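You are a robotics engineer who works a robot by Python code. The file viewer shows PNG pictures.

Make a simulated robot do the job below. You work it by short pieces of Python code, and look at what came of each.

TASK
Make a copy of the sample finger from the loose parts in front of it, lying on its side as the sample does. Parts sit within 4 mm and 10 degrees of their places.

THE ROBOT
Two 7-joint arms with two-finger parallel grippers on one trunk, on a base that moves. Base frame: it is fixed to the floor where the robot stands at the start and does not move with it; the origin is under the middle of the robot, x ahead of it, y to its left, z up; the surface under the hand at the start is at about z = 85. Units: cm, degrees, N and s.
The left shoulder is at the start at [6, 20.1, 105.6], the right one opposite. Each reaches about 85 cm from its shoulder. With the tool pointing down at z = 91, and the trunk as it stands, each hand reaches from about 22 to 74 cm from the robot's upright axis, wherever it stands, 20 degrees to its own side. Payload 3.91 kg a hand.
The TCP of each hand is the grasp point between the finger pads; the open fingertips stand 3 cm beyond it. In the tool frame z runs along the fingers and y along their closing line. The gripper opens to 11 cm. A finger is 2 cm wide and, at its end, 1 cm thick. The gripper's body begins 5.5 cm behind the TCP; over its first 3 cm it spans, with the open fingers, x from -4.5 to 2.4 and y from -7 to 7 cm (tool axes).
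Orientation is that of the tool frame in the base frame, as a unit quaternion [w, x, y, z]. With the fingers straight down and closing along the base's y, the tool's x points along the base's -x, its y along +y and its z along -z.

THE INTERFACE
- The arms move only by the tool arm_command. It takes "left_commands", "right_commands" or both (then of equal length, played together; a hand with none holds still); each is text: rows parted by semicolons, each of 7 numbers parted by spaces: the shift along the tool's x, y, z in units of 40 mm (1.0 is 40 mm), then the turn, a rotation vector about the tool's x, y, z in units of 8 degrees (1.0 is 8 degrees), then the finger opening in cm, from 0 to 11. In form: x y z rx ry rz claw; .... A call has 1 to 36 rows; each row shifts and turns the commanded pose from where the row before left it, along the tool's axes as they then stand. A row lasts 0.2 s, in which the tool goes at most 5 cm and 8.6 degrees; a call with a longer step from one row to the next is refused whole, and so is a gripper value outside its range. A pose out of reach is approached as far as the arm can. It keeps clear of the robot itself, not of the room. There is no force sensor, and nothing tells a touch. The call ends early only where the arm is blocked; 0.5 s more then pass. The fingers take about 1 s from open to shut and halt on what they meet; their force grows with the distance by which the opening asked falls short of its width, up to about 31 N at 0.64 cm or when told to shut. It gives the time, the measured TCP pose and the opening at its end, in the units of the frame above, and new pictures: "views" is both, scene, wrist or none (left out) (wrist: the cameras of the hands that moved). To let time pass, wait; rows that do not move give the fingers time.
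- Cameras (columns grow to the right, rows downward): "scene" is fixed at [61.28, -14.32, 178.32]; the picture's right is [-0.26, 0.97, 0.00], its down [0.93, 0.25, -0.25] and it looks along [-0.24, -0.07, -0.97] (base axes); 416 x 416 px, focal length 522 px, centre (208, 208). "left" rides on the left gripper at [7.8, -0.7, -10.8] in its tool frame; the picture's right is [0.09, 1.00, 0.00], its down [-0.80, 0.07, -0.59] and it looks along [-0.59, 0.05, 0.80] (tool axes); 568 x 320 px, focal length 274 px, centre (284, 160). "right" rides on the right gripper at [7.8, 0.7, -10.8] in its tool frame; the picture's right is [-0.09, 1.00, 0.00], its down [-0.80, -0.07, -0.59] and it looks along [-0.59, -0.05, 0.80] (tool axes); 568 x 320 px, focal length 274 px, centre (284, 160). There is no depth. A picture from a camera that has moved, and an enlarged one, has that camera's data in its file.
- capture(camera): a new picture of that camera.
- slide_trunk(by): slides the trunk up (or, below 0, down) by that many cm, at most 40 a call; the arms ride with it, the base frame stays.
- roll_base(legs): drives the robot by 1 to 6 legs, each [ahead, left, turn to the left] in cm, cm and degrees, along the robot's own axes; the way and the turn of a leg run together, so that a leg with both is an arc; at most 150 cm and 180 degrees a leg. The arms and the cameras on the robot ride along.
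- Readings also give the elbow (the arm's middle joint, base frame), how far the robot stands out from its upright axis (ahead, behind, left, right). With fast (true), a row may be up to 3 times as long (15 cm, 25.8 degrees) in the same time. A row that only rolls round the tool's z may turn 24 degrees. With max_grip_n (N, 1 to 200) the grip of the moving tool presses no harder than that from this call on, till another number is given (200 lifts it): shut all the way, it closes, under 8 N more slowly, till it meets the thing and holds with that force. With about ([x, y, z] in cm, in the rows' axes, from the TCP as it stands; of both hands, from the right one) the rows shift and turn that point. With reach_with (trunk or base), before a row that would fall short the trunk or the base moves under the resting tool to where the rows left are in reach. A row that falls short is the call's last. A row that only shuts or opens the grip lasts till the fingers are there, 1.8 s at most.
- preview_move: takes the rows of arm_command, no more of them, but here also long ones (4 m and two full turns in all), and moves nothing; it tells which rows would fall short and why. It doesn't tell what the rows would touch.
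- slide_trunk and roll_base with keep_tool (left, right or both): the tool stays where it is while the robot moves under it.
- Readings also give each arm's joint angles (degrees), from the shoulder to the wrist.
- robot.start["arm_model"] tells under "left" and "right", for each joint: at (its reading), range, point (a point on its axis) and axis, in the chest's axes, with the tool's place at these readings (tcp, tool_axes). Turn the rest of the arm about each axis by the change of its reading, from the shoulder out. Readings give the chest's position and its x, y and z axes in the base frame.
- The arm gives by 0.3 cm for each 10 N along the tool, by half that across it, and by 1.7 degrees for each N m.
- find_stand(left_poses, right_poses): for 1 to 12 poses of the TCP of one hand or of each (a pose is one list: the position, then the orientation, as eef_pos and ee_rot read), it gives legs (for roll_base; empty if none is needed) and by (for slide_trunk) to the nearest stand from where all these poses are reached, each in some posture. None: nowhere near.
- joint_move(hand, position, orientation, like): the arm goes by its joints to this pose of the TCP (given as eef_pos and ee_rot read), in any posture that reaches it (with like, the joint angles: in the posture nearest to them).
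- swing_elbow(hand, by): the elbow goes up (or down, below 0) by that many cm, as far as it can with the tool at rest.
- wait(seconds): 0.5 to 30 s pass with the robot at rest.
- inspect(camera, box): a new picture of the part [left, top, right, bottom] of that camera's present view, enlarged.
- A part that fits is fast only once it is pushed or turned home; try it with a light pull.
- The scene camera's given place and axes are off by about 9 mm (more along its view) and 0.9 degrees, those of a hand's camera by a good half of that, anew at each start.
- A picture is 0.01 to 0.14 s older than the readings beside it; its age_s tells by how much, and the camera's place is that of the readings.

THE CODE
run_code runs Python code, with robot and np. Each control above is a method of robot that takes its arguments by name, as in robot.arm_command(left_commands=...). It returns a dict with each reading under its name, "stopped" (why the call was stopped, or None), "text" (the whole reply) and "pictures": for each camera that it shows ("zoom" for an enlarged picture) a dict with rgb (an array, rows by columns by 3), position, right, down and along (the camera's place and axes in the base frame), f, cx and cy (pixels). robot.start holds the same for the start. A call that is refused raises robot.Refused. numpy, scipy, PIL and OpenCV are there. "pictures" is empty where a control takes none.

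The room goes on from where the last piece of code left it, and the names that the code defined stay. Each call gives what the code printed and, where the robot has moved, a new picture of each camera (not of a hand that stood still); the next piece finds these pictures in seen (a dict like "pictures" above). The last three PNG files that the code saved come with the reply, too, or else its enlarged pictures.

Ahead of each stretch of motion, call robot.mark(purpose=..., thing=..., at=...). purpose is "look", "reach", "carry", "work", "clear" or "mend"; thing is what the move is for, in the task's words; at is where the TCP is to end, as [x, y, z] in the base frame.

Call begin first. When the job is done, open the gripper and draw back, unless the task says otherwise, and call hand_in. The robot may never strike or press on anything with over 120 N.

Request:
begin()

```text
The code runs in /workdir/runs/start0.
time: 0.0
left_eef_pos: [37.26, 6.43, 117.21]
left_ee_rot: [-0.001, 0.0, 1.0, 0.0]
left_finger_gap: 11.0
left_joint angles: [-28.9, 15.3, 10.9, 88.0, -18.1, 90.2, 41.8]
left_elbow: [13.72, 27.18, 137.74]
right_eef_pos: [35.99, -26.38, 114.66]
right_ee_rot: [0.001, 0.001, 1.0, 0.001]
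right_finger_gap: 11.0
right_joint angles: [9.4, -1.6, 17.2, 98.5, -19.5, 86.0, 9.8]
right_elbow: [5.23, -31.63, 137.48]
trunk travel left (down, up): [-50.0, 9.0]
robot x, y, heading: [0.17, -0.03, -0.2]
stands out: [42.5, 28.7, 34.8, 38.2]
chest position: [0.16, -0.01, 105.53]
chest axes: [[1.0, 0.0, -0.0012], [0.0, 1.0, 0.0004], [0.0012, -0.0004, 1.0]]
at 0 s; pictures: scene, right, left
```

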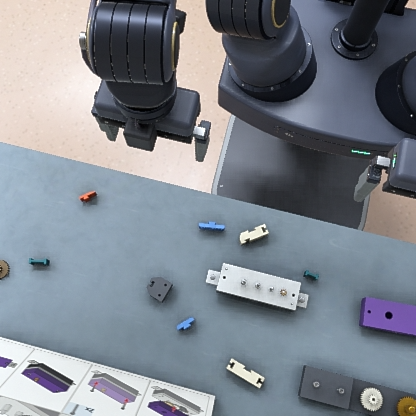

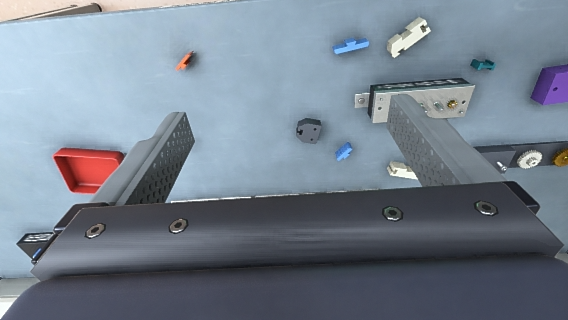

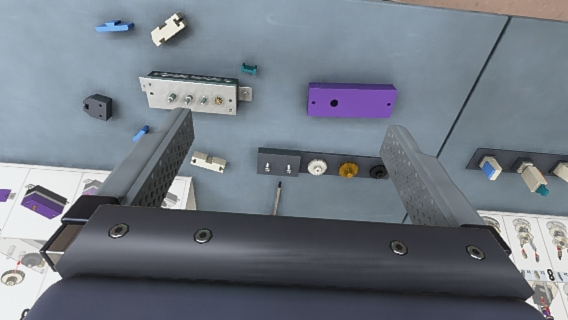

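```python
from PIL import Image
print(robot.start.keys())
for k,v in robot.start['pictures'].items():
    print(k, {a:(b if a!='rgb' else b.shape) for a,b in v.items()})
def save(p,name,s=1):
    im=Image.fromarray(np.asarray(p['rgb']).astype(np.uint8))
    if s!=1: im=im.resize((int(im.width*s),int(im.height*s)),Image.LANCZOS)
    im.save(name)
for k in ['scene','left','right']:
    save(robot.start['pictures'][k],k+'.png',2.5)
```

```text
dict_keys(['stopped', 'text', 'time', 'left_eef_pos', 'left_ee_rot', 'left_finger_gap', 'left_joint angles', 'left_elbow', 'right_eef_pos', 'right_ee_rot', 'right_finger_gap', 'right_joint angles', 'right_elbow', 'trunk travel left (down, up)', 'robot x, y, heading', 'stands out', 'chest position', 'chest axes', 'pictures', 'arm_model'])
scene {'position': array([ 61.28, -14.32, 178.32]), 'right': array([-0.2591,  0.9659,  0.    ]), 'down': array([ 0.9344,  0.2506, -0.2533]), 'along': array([-0.2446, -0.0656, -0.9674]), 'f': 522.3, 'cx': 208.0, 'cy': 208.0, 'age_s': 0.026, 'rgb': (416, 416, 3)}
right {'position': array([ 28.17, -25.73, 125.55]), 'right': array([ 0.0895,  0.996 , -0.0021]), 'down': array([ 0.8008, -0.0708,  0.5947]), 'along': array([ 0.5922, -0.0548, -0.8039]), 'f': 274.2, 'cx': 284.0, 'cy': 160.0, 'age_s': 0.04, 'rgb': (320, 568, 3)}
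left {'position': array([ 29.48,   5.72, 128.17]), 'right': array([-8.790e-02,  9.961e-01, -7.000e-04]), 'down': array([0.8019, 0.0713, 0.593 ]), 'along': array([ 0.5908,  0.0515, -0.8051]), 'f': 274.2, 'cx': 284.0, 'cy': 160.0, 'age_s': 0.027, 'rgb': (320, 568, 3)}
at 0 s; pictures: scene.png, left.png, right.png
```

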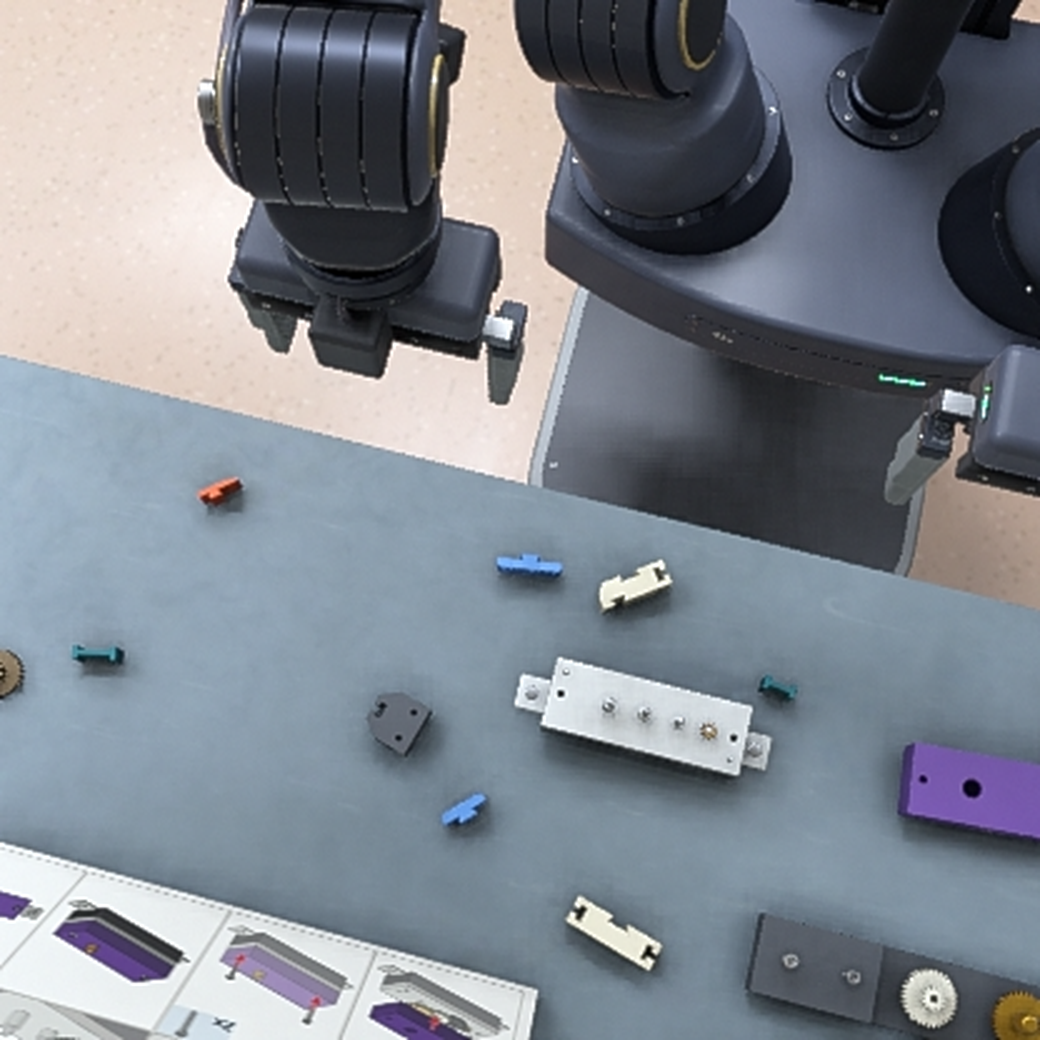

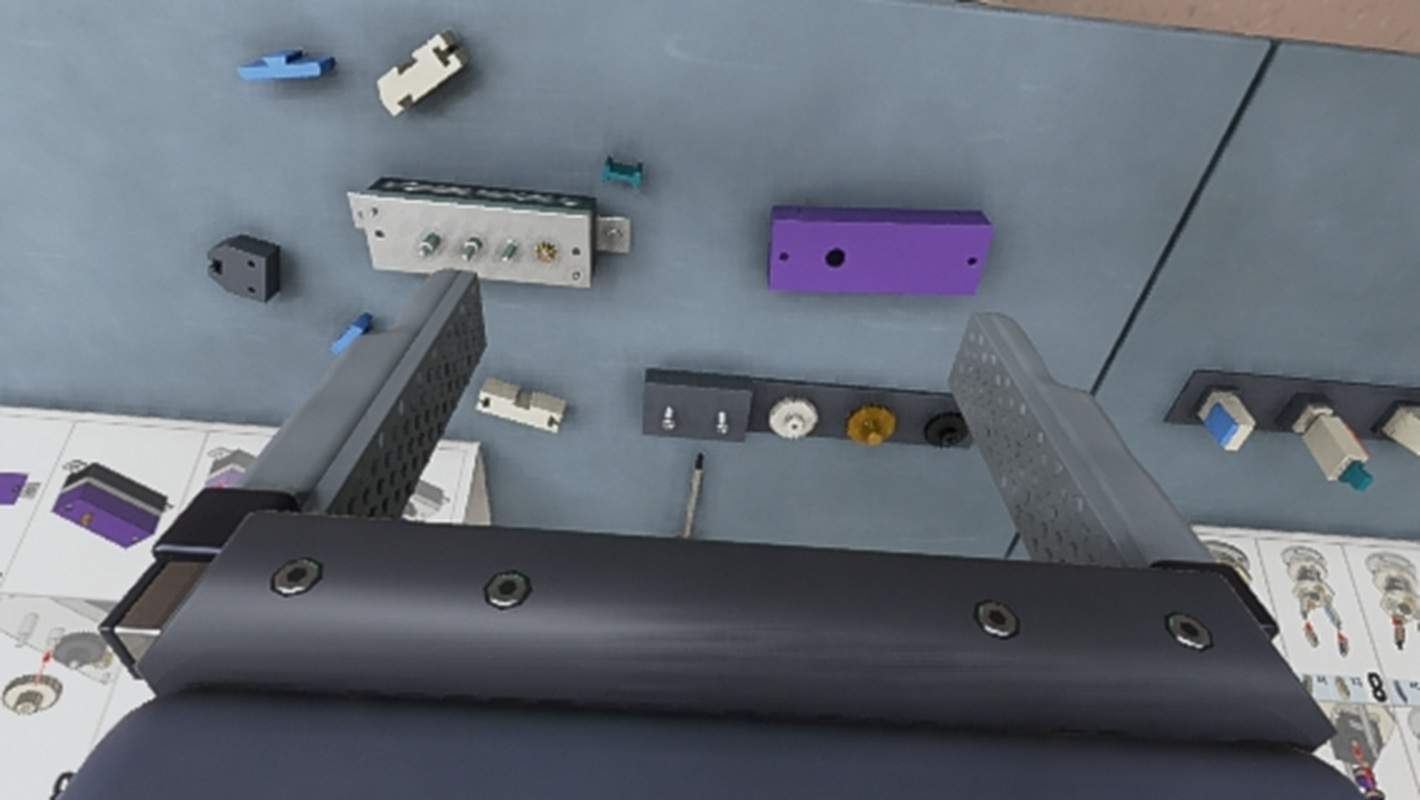

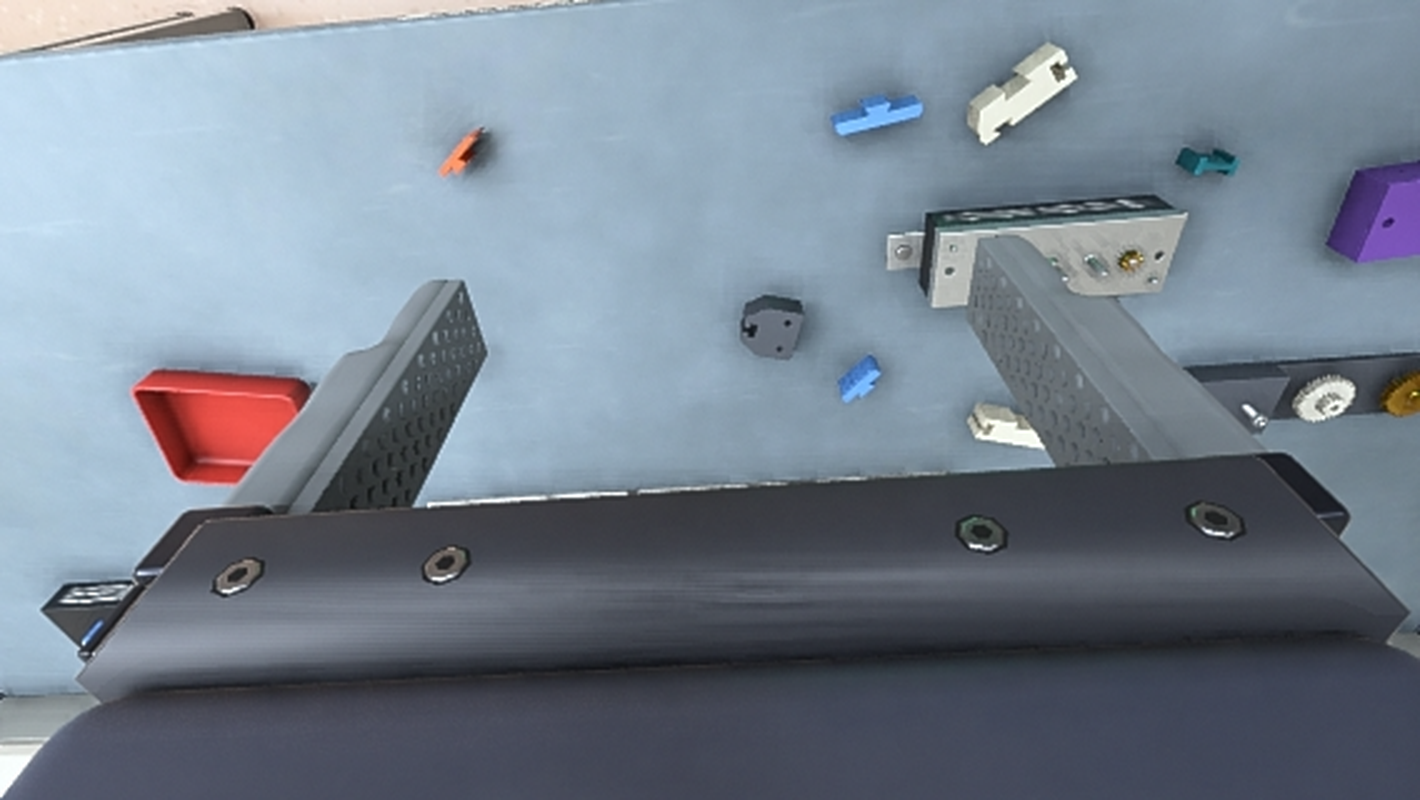

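```python
def zoom(cam,box,name):
    r=robot.inspect(camera=cam,box=box)
    p=r['pictures']['zoom']
    save(p,name)
    return p
z1=zoom('scene',[0,208,208,416],'z1.png')
z2=zoom('scene',[180,200,416,416],'z2.png')
z3=zoom('scene',[0,150,140,290],'z3.png')
print(z1['rgb'].shape,{a:b for a,b in z1.items() if a!='rgb'})
```

```text
(416, 416, 3) {'position': array([ 61.28, -14.32, 178.32]), 'right': array([-0.2591,  0.9659,  0.    ]), 'down': array([ 0.9344,  0.2506, -0.2533]), 'along': array([-0.2446, -0.0656, -0.9674]), 'f': 1044.6, 'cx': 416.0, 'cy': 0.0, 'age_s': 0.026}
at 0 s; pictures: z1.png, z2.png, z3.png
```

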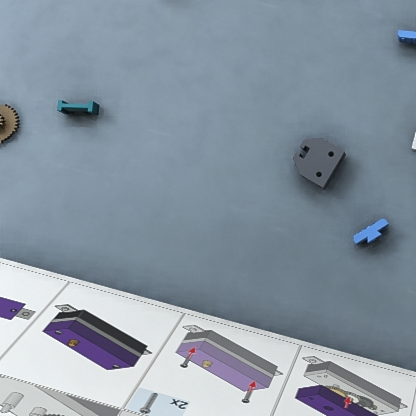

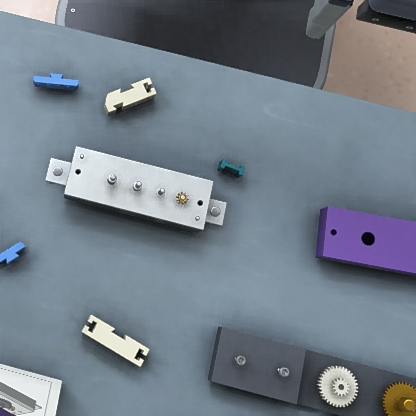

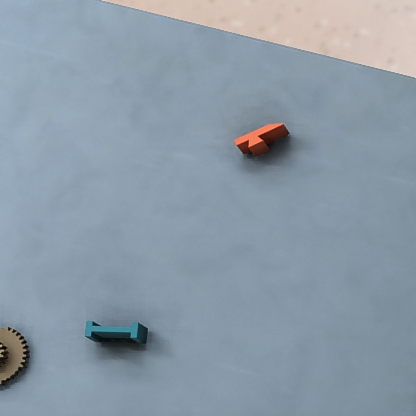

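```python
z1=zoom('left',[440,120,568,220],'z1.png')
z2=zoom('left',[230,120,440,230],'z2.png')
z3=zoom('right',[0,120,200,300],'z3.png')
print(z1['rgb'].shape)
```

```text
(320, 568, 3)
at 0 s; pictures: z1.png, z2.png, z3.png
```

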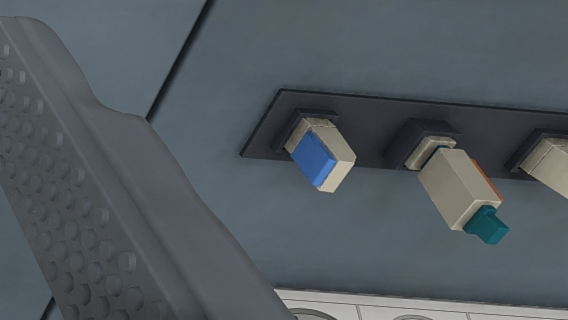

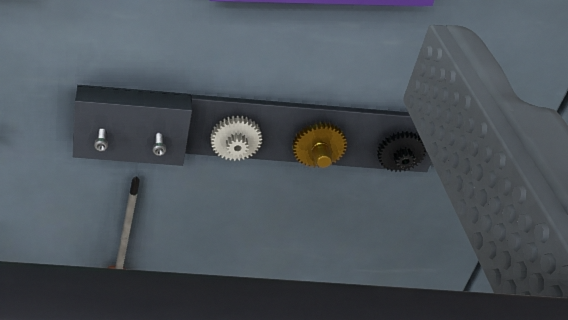

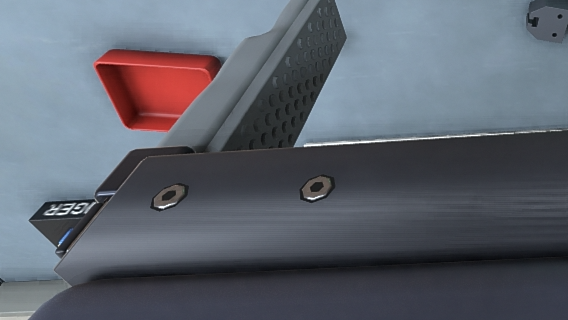

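```python
import cv2
from scipy.spatial.transform import Rotation as Rot
def ray(p,u,v):
    d=np.array(p['along'])+np.array(p['right'])*(u-p['cx'])/p['f']+np.array(p['down'])*(v-p['cy'])/p['f']
    return np.array(p['position'],float),d
def bp(p,u,v,z=85):
    o,d=ray(p,u,v); return o+d*(z-o[2])/d[2]
def proj(p,X):
    X=np.asarray(X,float)-np.array(p['position'])
    zz=X@np.array(p['along'])
    return np.stack([p['cx']+p['f']*(X@np.array(p['right']))/zz, p['cy']+p['f']*(X@np.array(p['down']))/zz],-1)
def ortho(p,x0,x1,y0,y1,z=85,s=10):
    # picture: up = +x, left = +y
    xs=np.arange(x1,x0,-1/s); ys=np.arange(y1,y0,-1/s)
    X,Y=np.meshgrid(xs,ys,indexing='ij')
    P=np.stack([X,Y,np.full_like(X,z)],-1)
    uv=proj(p,P).astype(np.float32)
    zz=(P-np.array(p['position']))@np.array(p['along'])
    uv[zz<0]=-10
    return cv2.remap(np.asarray(p['rgb']).astype(np.uint8),uv[...,0]-0.5,uv[...,1]-0.5,cv2.INTER_CUBIC)
def grid(im,x0,x1,y0,y1,s,step=10,col=(255,255,0)):
    im=im.copy()
    for x in np.arange(np.ceil(x0/step)*step,x1+1e-6,step):
        r=int(round((x1-x)*s)); cv2.line(im,(0,r),(im.shape[1],r),col,1); cv2.putText(im,'%g'%x,(2,r-2),0,0.4,col,1)
    for y in np.arange(np.ceil(y0/step)*step,y1+1e-6,step):
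        c=int(round((y1-y)*s)); cv2.line(im,(c,0),(c,im.shape[0]),col,1); cv2.putText(im,'%g'%y,(c+2,12),0,0.4,col,1)
    return im
S0=robot.start['pictures']
for k in S0:
    im=ortho(S0[k],20,110,-100,70,s=7)
    Image.fromarray(grid(im,20,110,-100,70,7)).save('o_'+k+'.png')
print(robot.start['arm_model'])
```

```text
{'left': {'at': [-28.93, 15.28, 10.86, 88.04, -18.13, 90.17, 41.8], 'range': [[-129.0, 129.0], [-84.0, 118.0], [-147.0, 147.0], [2.0, 152.0], [-164.0, 164.0], [-115.0, 115.0], [-172.0, 172.0]], 'point': [[5.89, 14.66, -15.1], [5.87, 20.18, 0.02], [8.2, 22.33, 9.65], [13.63, 27.33, 32.13], [21.08, 20.67, 32.18], [36.89, 6.53, 32.26], [36.9, 6.53, 25.26]], 'axis': [[-0.0011, 0.3433, 0.9392], [0.4841, 0.822, -0.2999], [-0.2296, -0.2114, -0.9501], [0.6345, 0.7077, -0.3108], [-0.7455, 0.6665, -0.0042], [0.6665, 0.7455, 0.0005], [-0.0013, 0.0005, 1.0]], 'slides': [False, False, False, False, False, False, False], 'tcp': [36.92, 6.52, 11.76], 'tool_axes': [[-1.0, 0.0, -0.0013], [0.0, 1.0, -0.0005], [0.0013, -0.0005, -1.0]]}, 'right': {'at': [9.38, -1.57, 17.21, 98.49, -19.49, 85.96, 9.82], 'range': [[-129.0, 129.0], [-84.0, 118.0], [-147.0, 147.0], [2.0, 152.0], [-164.0, 164.0], [-115.0, 115.0], [-172.0, 172.0]], 'point': [[5.89, -14.58, -15.08], [5.87, -20.1, 0.04], [5.59, -23.53, 9.58], [4.92, -31.53, 31.83], [14.74, -29.85, 31.16], [35.61, -26.3, 29.73], [35.64, -26.3, 22.73]], 'axis': [[0.0011, 0.3425, -0.9395], [0.1626, 0.927, 0.3381], [-0.0281, -0.3382, 0.9407], [-0.1365, 0.9335, 0.3316], [0.9836, 0.1677, -0.0673], [-0.1681, 0.9858, -0.0014], [0.0034, -0.0009, -1.0]], 'slides': [False, False, False, False, False, False, False], 'tcp': [35.68, -26.32, 9.23], 'tool_axes': [[-1.0, 0.0024, -0.0034], [0.0024, 1.0, -0.0009], [0.0034, -0.0009, -1.0]]}}
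at 0 s; pictures: o_scene.png, o_right.png, o_left.png
```

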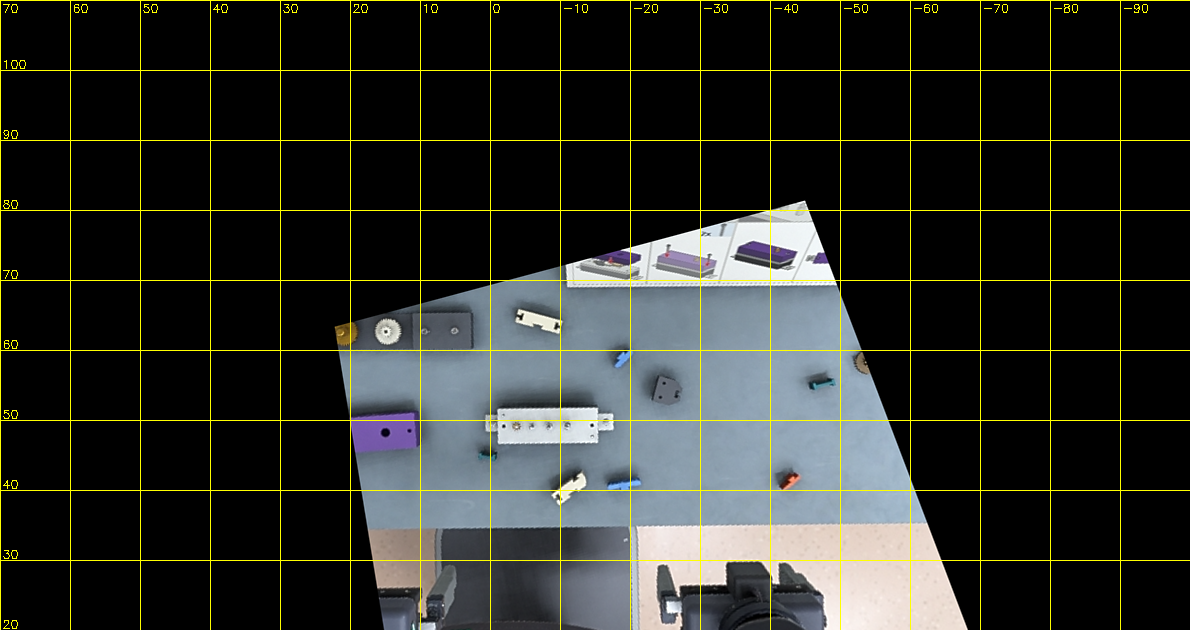

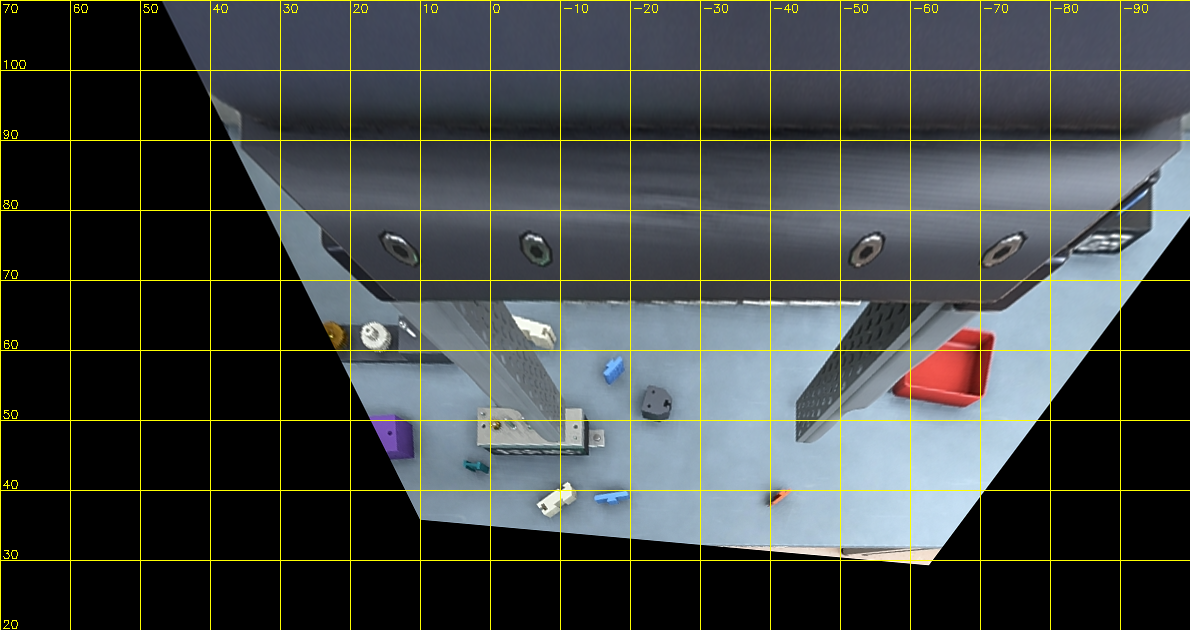

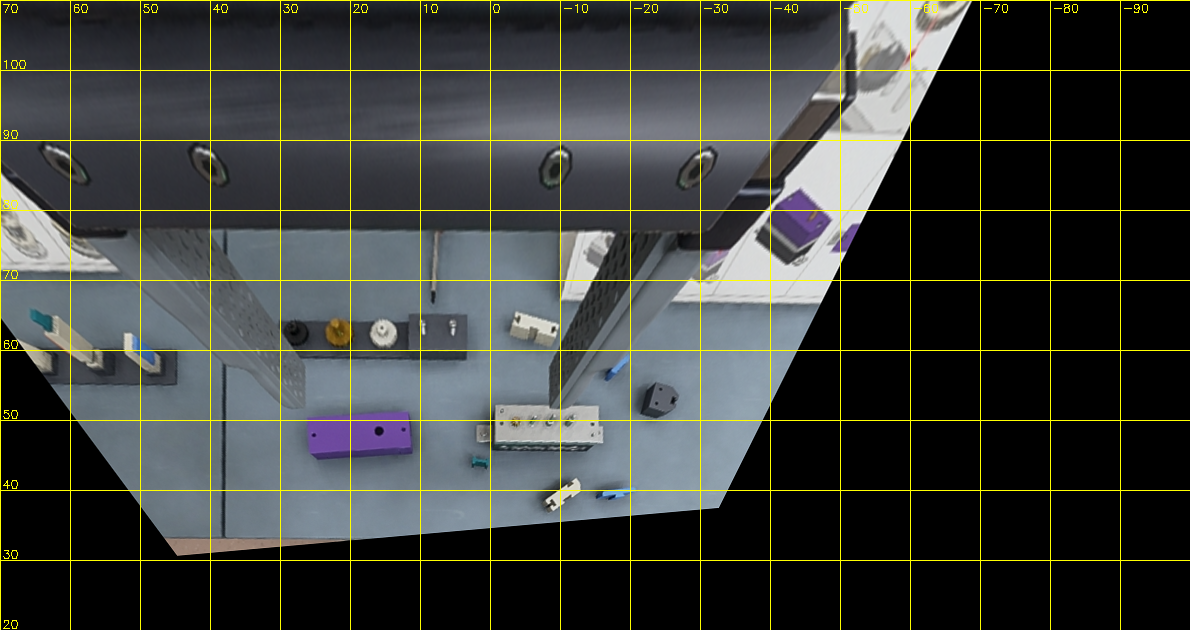

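```python
from scipy.spatial.transform import Slerp
last=dict(robot.start)
def q2R(q): return Rot.from_quat([q[1],q[2],q[3],q[0]])
def R2q(R):
    q=R.as_quat(); return [q[3],q[0],q[1],q[2]]
DOWN=Rot.from_matrix(np.array([[-1,0,0],[0,1,0],[0,0,-1]],float))
def ori(yaw=0,tilt=0,roll=0):
    # yaw about base z; tilt>0 swings the fingertips ahead (along the yawed x); roll about the yawed x
    return Rot.from_euler('z',yaw,degrees=True)*Rot.from_euler('y',-tilt,degrees=True)*Rot.from_euler('x',roll,degrees=True)*DOWN
def pose(h,r=None):
    r=r or last
    return np.array(r[h+'_eef_pos'],float),q2R(r[h+'_ee_rot'])
cmd={h:pose(h) for h in ['left','right']}
gap={'left':11.0,'right':11.0}
def plan(h,wps,start=None,g0=None):
    # wps: list of dict(p,R,g,v(cm/row),w(deg/row),n)
    p,R=start or cmd[h]; g=gap[h] if g0 is None else g0
    rows=[]
    for w in wps:
        p1=np.array(w.get('p',p),float); R1=w.get('R',R); g1=w.get('g',g)
        d=np.linalg.norm(p1-p); a=np.degrees((R.inv()*R1).magnitude())
        n=w.get('n') or max(1,int(np.ceil(max(d/w.get('v',4.0),a/w.get('w',8.0))-1e-9)))
        sl=Slerp([0,1],Rot.concatenate([R,R1]))
        pp,RR=p,R
        for i in range(1,n+1):
            t=i/n
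            pn=p+(p1-p)*t; Rn=sl(t)
            sh=RR.inv().apply(pn-pp)/4.0; rv=np.degrees((RR.inv()*Rn).as_rotvec())/8.0
            gi=g+(g1-g)*t if w.get('gramp') else g1
            rows.append(list(sh)+list(rv)+[gi]); pp,RR=pn,Rn
        p,R,g=p1,R1,g1
    return rows,(p,R),g
def txt(rows): return '; '.join(' '.join('%.5f'%x for x in r) for r in rows)
def show(r,hs=('left','right')):
    print('t',r['time'],'stopped',r['stopped'])
    for h in hs:
        p,R=pose(h,r)
        print(h,p,'gap',r[h+'_finger_gap'],'err',np.round(p-cmd[h][0],2),'rot err',np.round(np.degrees((R*cmd[h][1].inv()).as_rotvec()),2),'J',r[h+'_joint angles'])
def go(h,wps,views='none',**kw):
    global last
    rows,end,g=plan(h,wps)
    assert len(rows)<=36,len(rows)
    r=robot.arm_command(**{h+'_commands':txt(rows)},views=views,**kw)
    last=r; cmd[h]=end; gap[h]=g
    show(r,(h,))
    if r['stopped']: print(r['text'])
    return r
def prev(h,wps):
    rows,end,g=plan(h,wps)
    r=robot.preview_move(**{h+'_commands':txt(rows)})
    print(len(rows),r['text']); return r
W=[dict(p=[46,-44,116],R=ori(-38,20))]
prev('right',W)
```

```text
6 every row is in reach
at 0 s; pictures: scene
```

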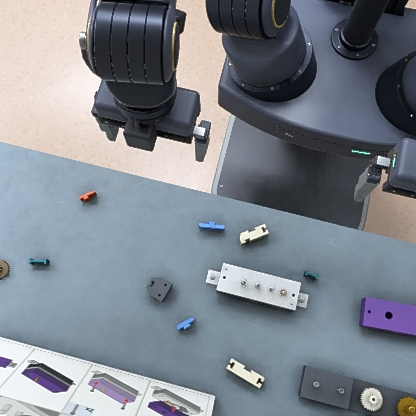

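```python
def zoomc(cam,u,v,half):
    W_,H_=(416,416) if cam=='scene' else (568,320)
    hw=half; hh=half*H_/W_
    l=min(max(0,u-hw),W_-2*hw); t=min(max(0,v-hh),H_-2*hh)
    return robot.inspect(camera=cam,box=[int(round(l)),int(round(t)),int(round(l+2*hw)),int(round(t+2*hh))])['pictures']['zoom']
parts_px={'orange':(88,197),'tealL':(39,262),'base':(160,290),'blueS':(186,324),'blueL':(211,226),'creamT':(254,234),'tealS':(311,275),'creamM':(245,373)}
ZS={k:zoomc('scene',*uv,26) for k,uv in parts_px.items()}
def sheet(ims,name,cols=4,labels=None):
    ims=[np.asarray(i).astype(np.uint8).copy() for i in ims]
    if labels:
        for i,l in zip(ims,labels): cv2.putText(i,l,(5,18),0,0.6,(255,255,0),2)
    while len(ims)%cols: ims.append(np.zeros_like(ims[0]))
    Image.fromarray(np.vstack([np.hstack(ims[i:i+cols]) for i in range(0,len(ims),cols)])).save(name)
sheet([z['rgb'] for z in ZS.values()],'parts.png',4,list(ZS))
for k,uv in parts_px.items(): print(k,bp(S0['scene'],*uv,86).round(1))
```

```text
orange [ 41.6 -42.4  86. ]
tealL [ 55.3 -47.   86. ]
base [ 54.5 -24.9  86. ]
blueS [ 58.9 -18.9  86. ]
blueL [ 41.1 -19.2  86. ]
creamT [ 40.5 -11.3  86. ]
tealS [45.   0.2 86. ]
creamM [64.1 -7.1 86. ]
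at 0 s; pictures: parts.png
```

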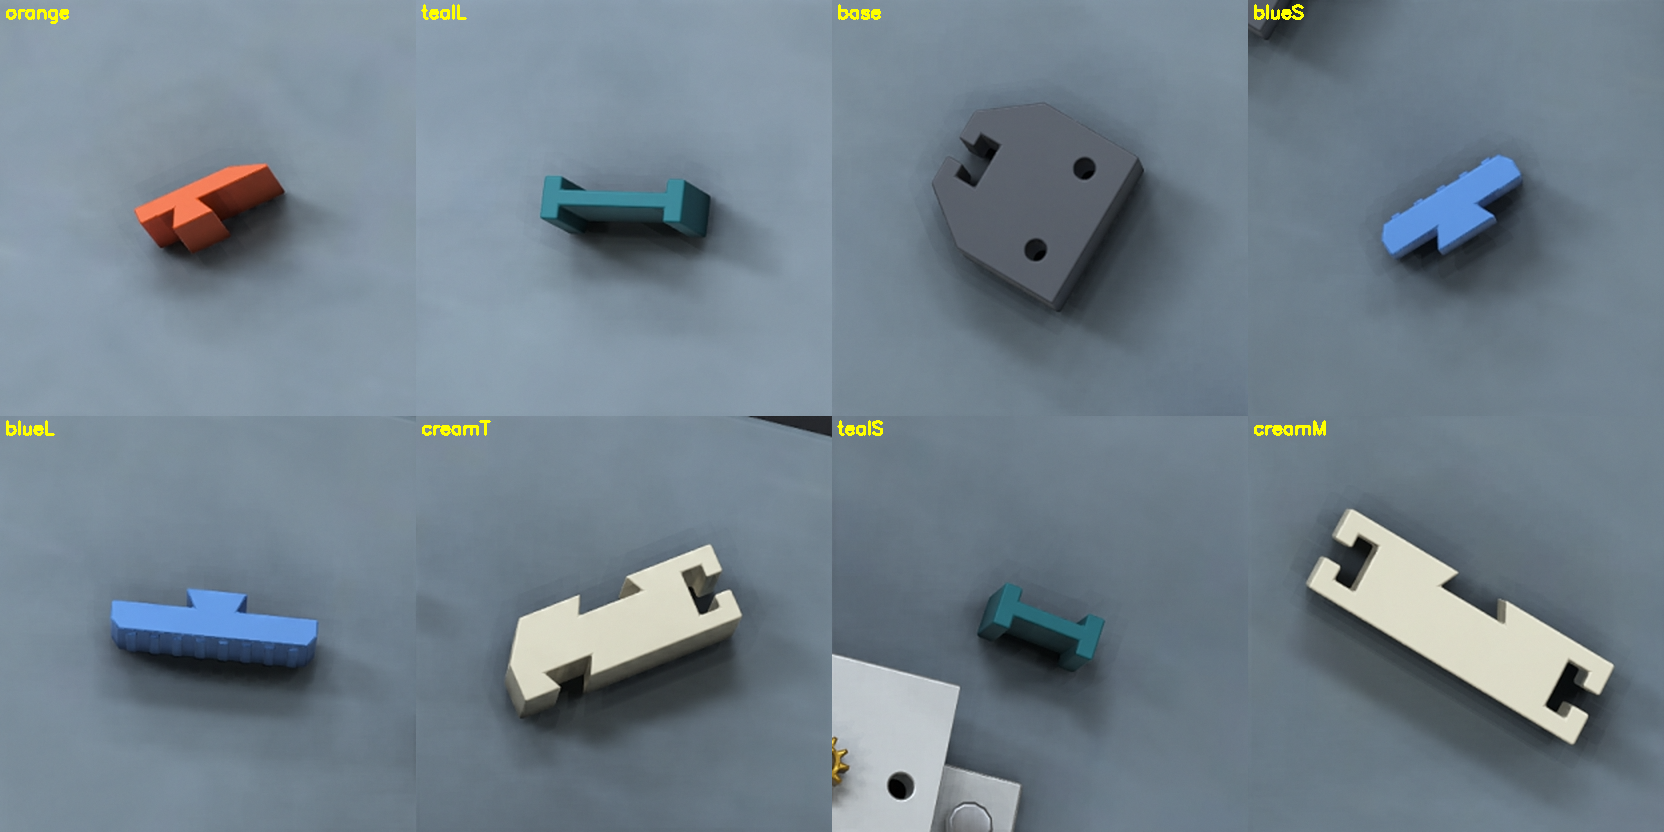

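```python
robot.mark(purpose='look',thing='sample finger',at=[46,-44,116])
r=go('right',W,views='wrist')
L1=r['pictures']['right']
save(L1,'a.png',2.5)
im=ortho(L1,20,110,-130,10,s=8); Image.fromarray(grid(im,20,110,-130,10,8)).save('o.png')
```

```text
t 2.4 stopped None
right [ 45.83 -43.78 116.19] gap 11.0 err [-0.17  0.22  0.19] rot err [0.08 0.13 0.21] J [18.4, 6.7, 6.2, 81.2, -29.3, 69.9, 27.3]
at 2 s; pictures: scene, right, a.png, o.png
```

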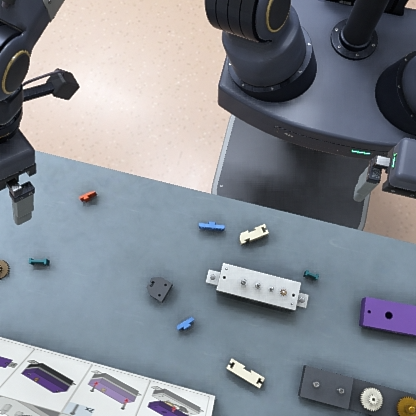

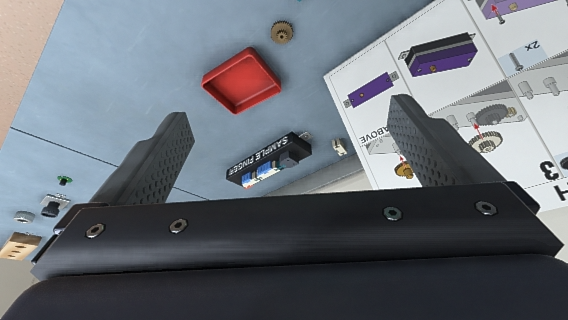

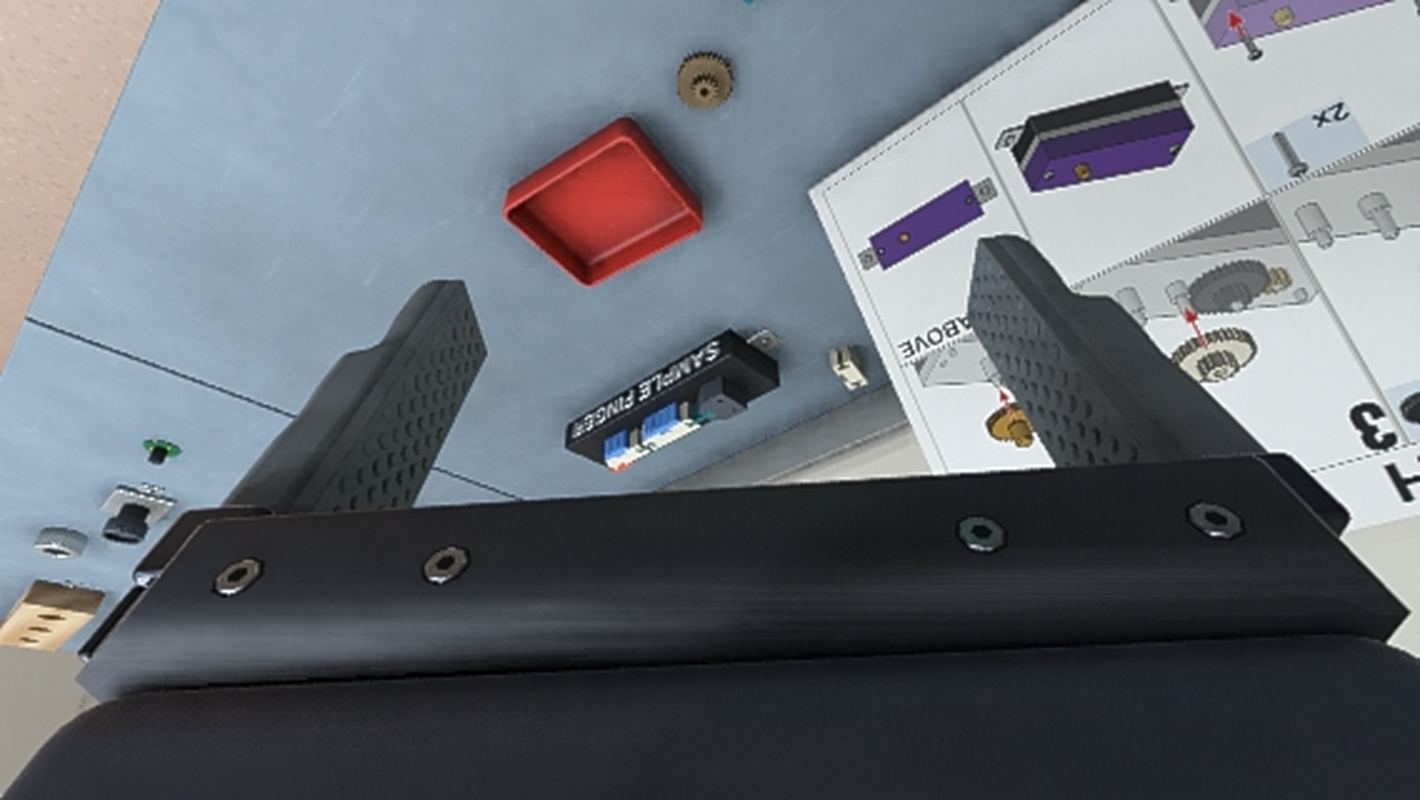

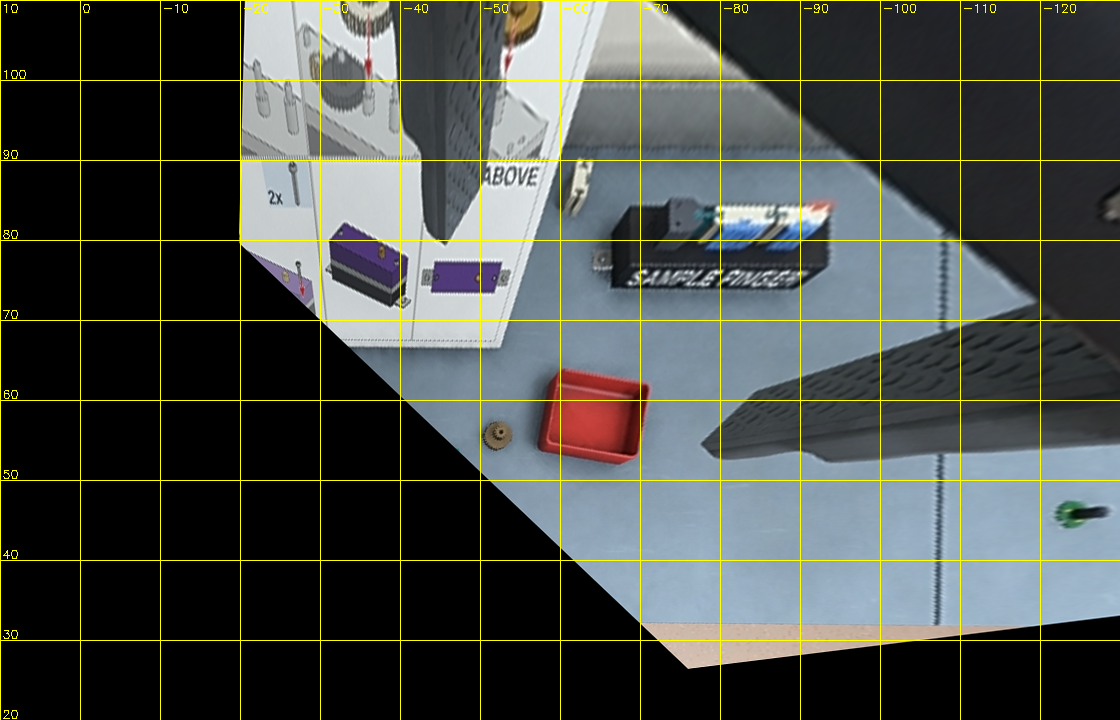

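```python
za=zoomc('right',272,170,48); zb=zoomc('right',338,147,30); zc=zoomc('right',258,178,24);zd=zoomc('right',284,164,24)
save(za,'a.png',2.5); save(zb,'b.png',2)
sheet([zc['rgb'],zd['rgb']],'c.png',2)
```

```text
at 2 s; pictures: a.png, b.png, c.png
```

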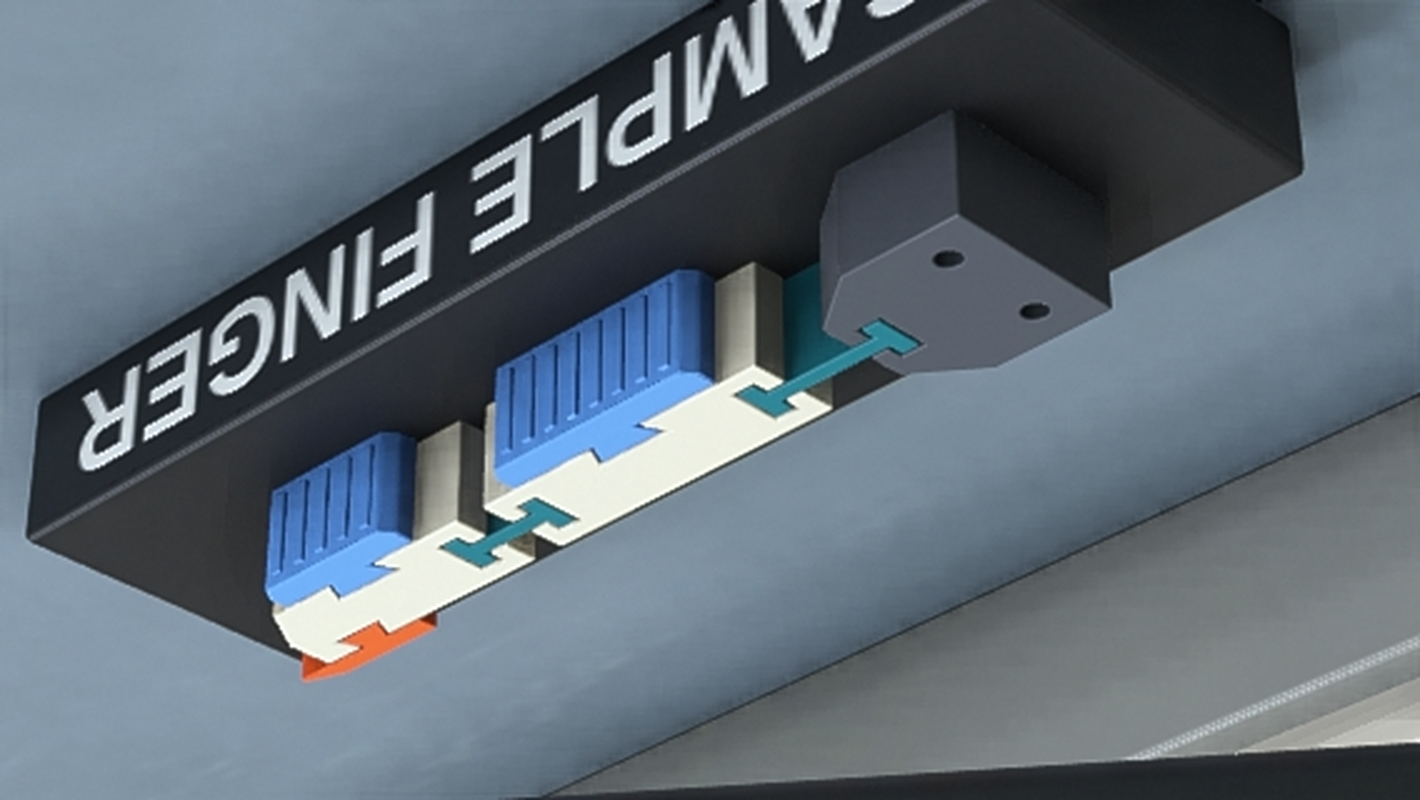

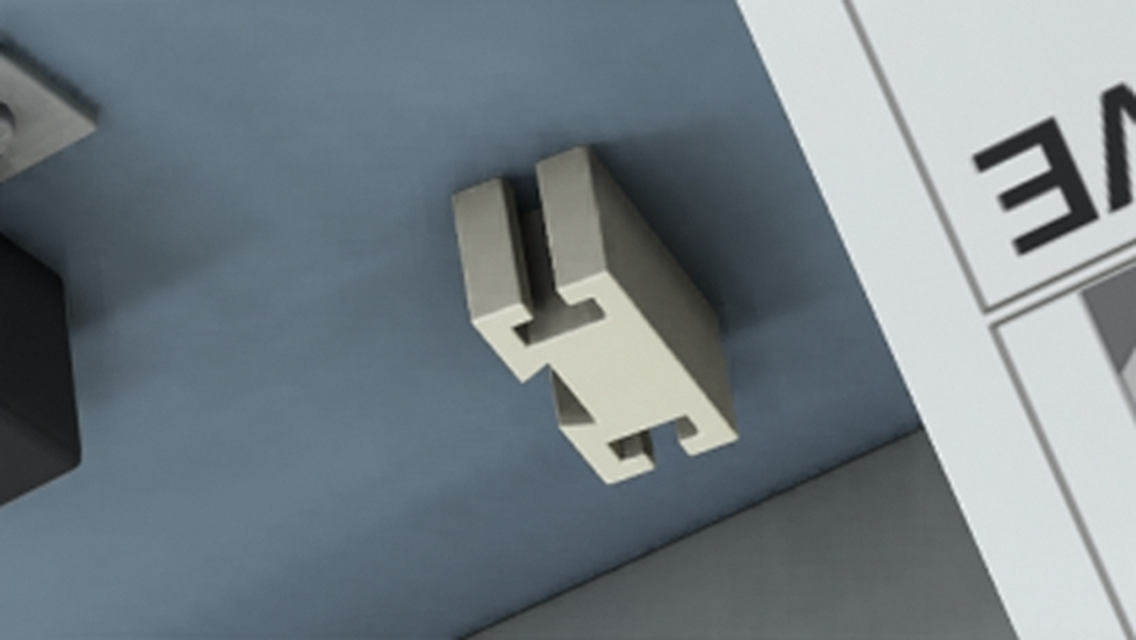

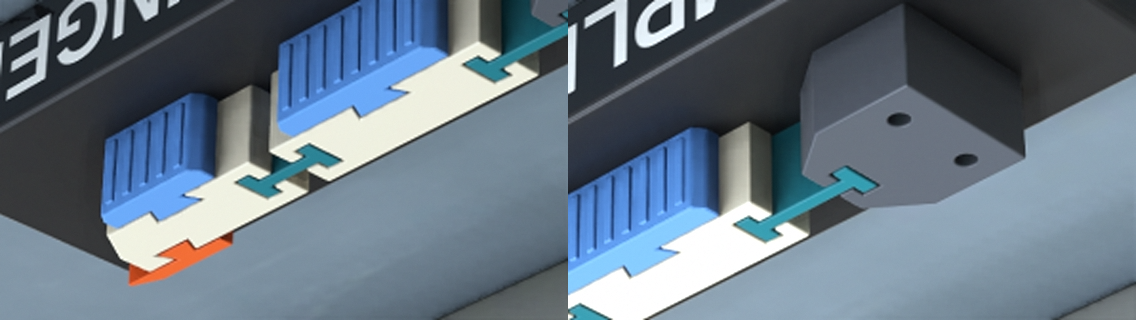

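```python
def height(p,b,t,z0):
    B=bp(p,*b,z0)
    zs=np.arange(z0,z0+8,0.01)
    e=[np.linalg.norm(proj(p,[B[0],B[1],z])-np.array(t)) for z in zs]
    i=int(np.argmin(e)); return B.round(2),round(zs[i],2),round(e[i],2)
print(height(za,(40/2.5,400/2.5),(27/2.5,538/2.5),85))
print(height(za,(1290/2.5,25/2.5),(1303/2.5,172/2.5),85))
hb=height(za,(40/2.5,400/2.5),(27/2.5,538/2.5),85)[1]
print(height(za,(955/2.5,110/2.5),(958/2.5,213/2.5),hb))
print(height(za,(753/2.5,263/2.5),(755/2.5,365/2.5),hb))
print(height(zb,(586/2,146/2),(608/2,271/2),85))
print(height(zb,(452/2,196/2),(473/2,321/2),85))
```

```text
(array([ 73.85, -89.35,  85.  ]), np.float64(87.86), np.float64(0.5))
(array([ 80.93, -66.3 ,  85.  ]), np.float64(87.86), np.float64(0.9))
(array([ 75.83, -69.07,  87.86]), np.float64(89.75), np.float64(0.67))
(array([ 76.66, -74.17,  87.86]), np.float64(89.79), np.float64(0.35))
(array([ 83.36, -60.13,  85.  ]), np.float64(86.9), np.float64(0.05))
(array([ 83.03, -61.87,  85.  ]), np.float64(86.91), np.float64(0.7))
at 2 s; pictures: none, as the robot has not moved
```

```python
def orthoc(p,c,z,hx,hy,s=60,step=1):
    x0,x1,y0,y1=c[0]-hx,c[0]+hx,c[1]-hy,c[1]+hy
    im=ortho(p,x0,x1,y0,y1,z,s)
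    if step:
        g=grid(im,x0,x1,y0,y1,s,step); im=cv2.addWeighted(im,0.7,g,0.3,0)
    return im
Image.fromarray(orthoc(za,(78,-78),89.8,4,11,70)).save('a.png')
ims=[orthoc(zb,(86,-61),86.9,4,4,70),orthoc(ZS['creamM'],(64,-7),87,4,4,70),orthoc(ZS['creamT'],(40.5,-11.3),87,4,4,70)]
sheet(ims,'b.png',3)
ims=[orthoc(ZS[k],bp(S0['scene'],*parts_px[k],86)[:2].round(),87,3.5,3.5,70) for k in ['base','tealL','tealS','blueL','blueS','orange']]
sheet(ims,'c.png',3)
```

```text
at 2 s; pictures: a.png, b.png, c.png
```

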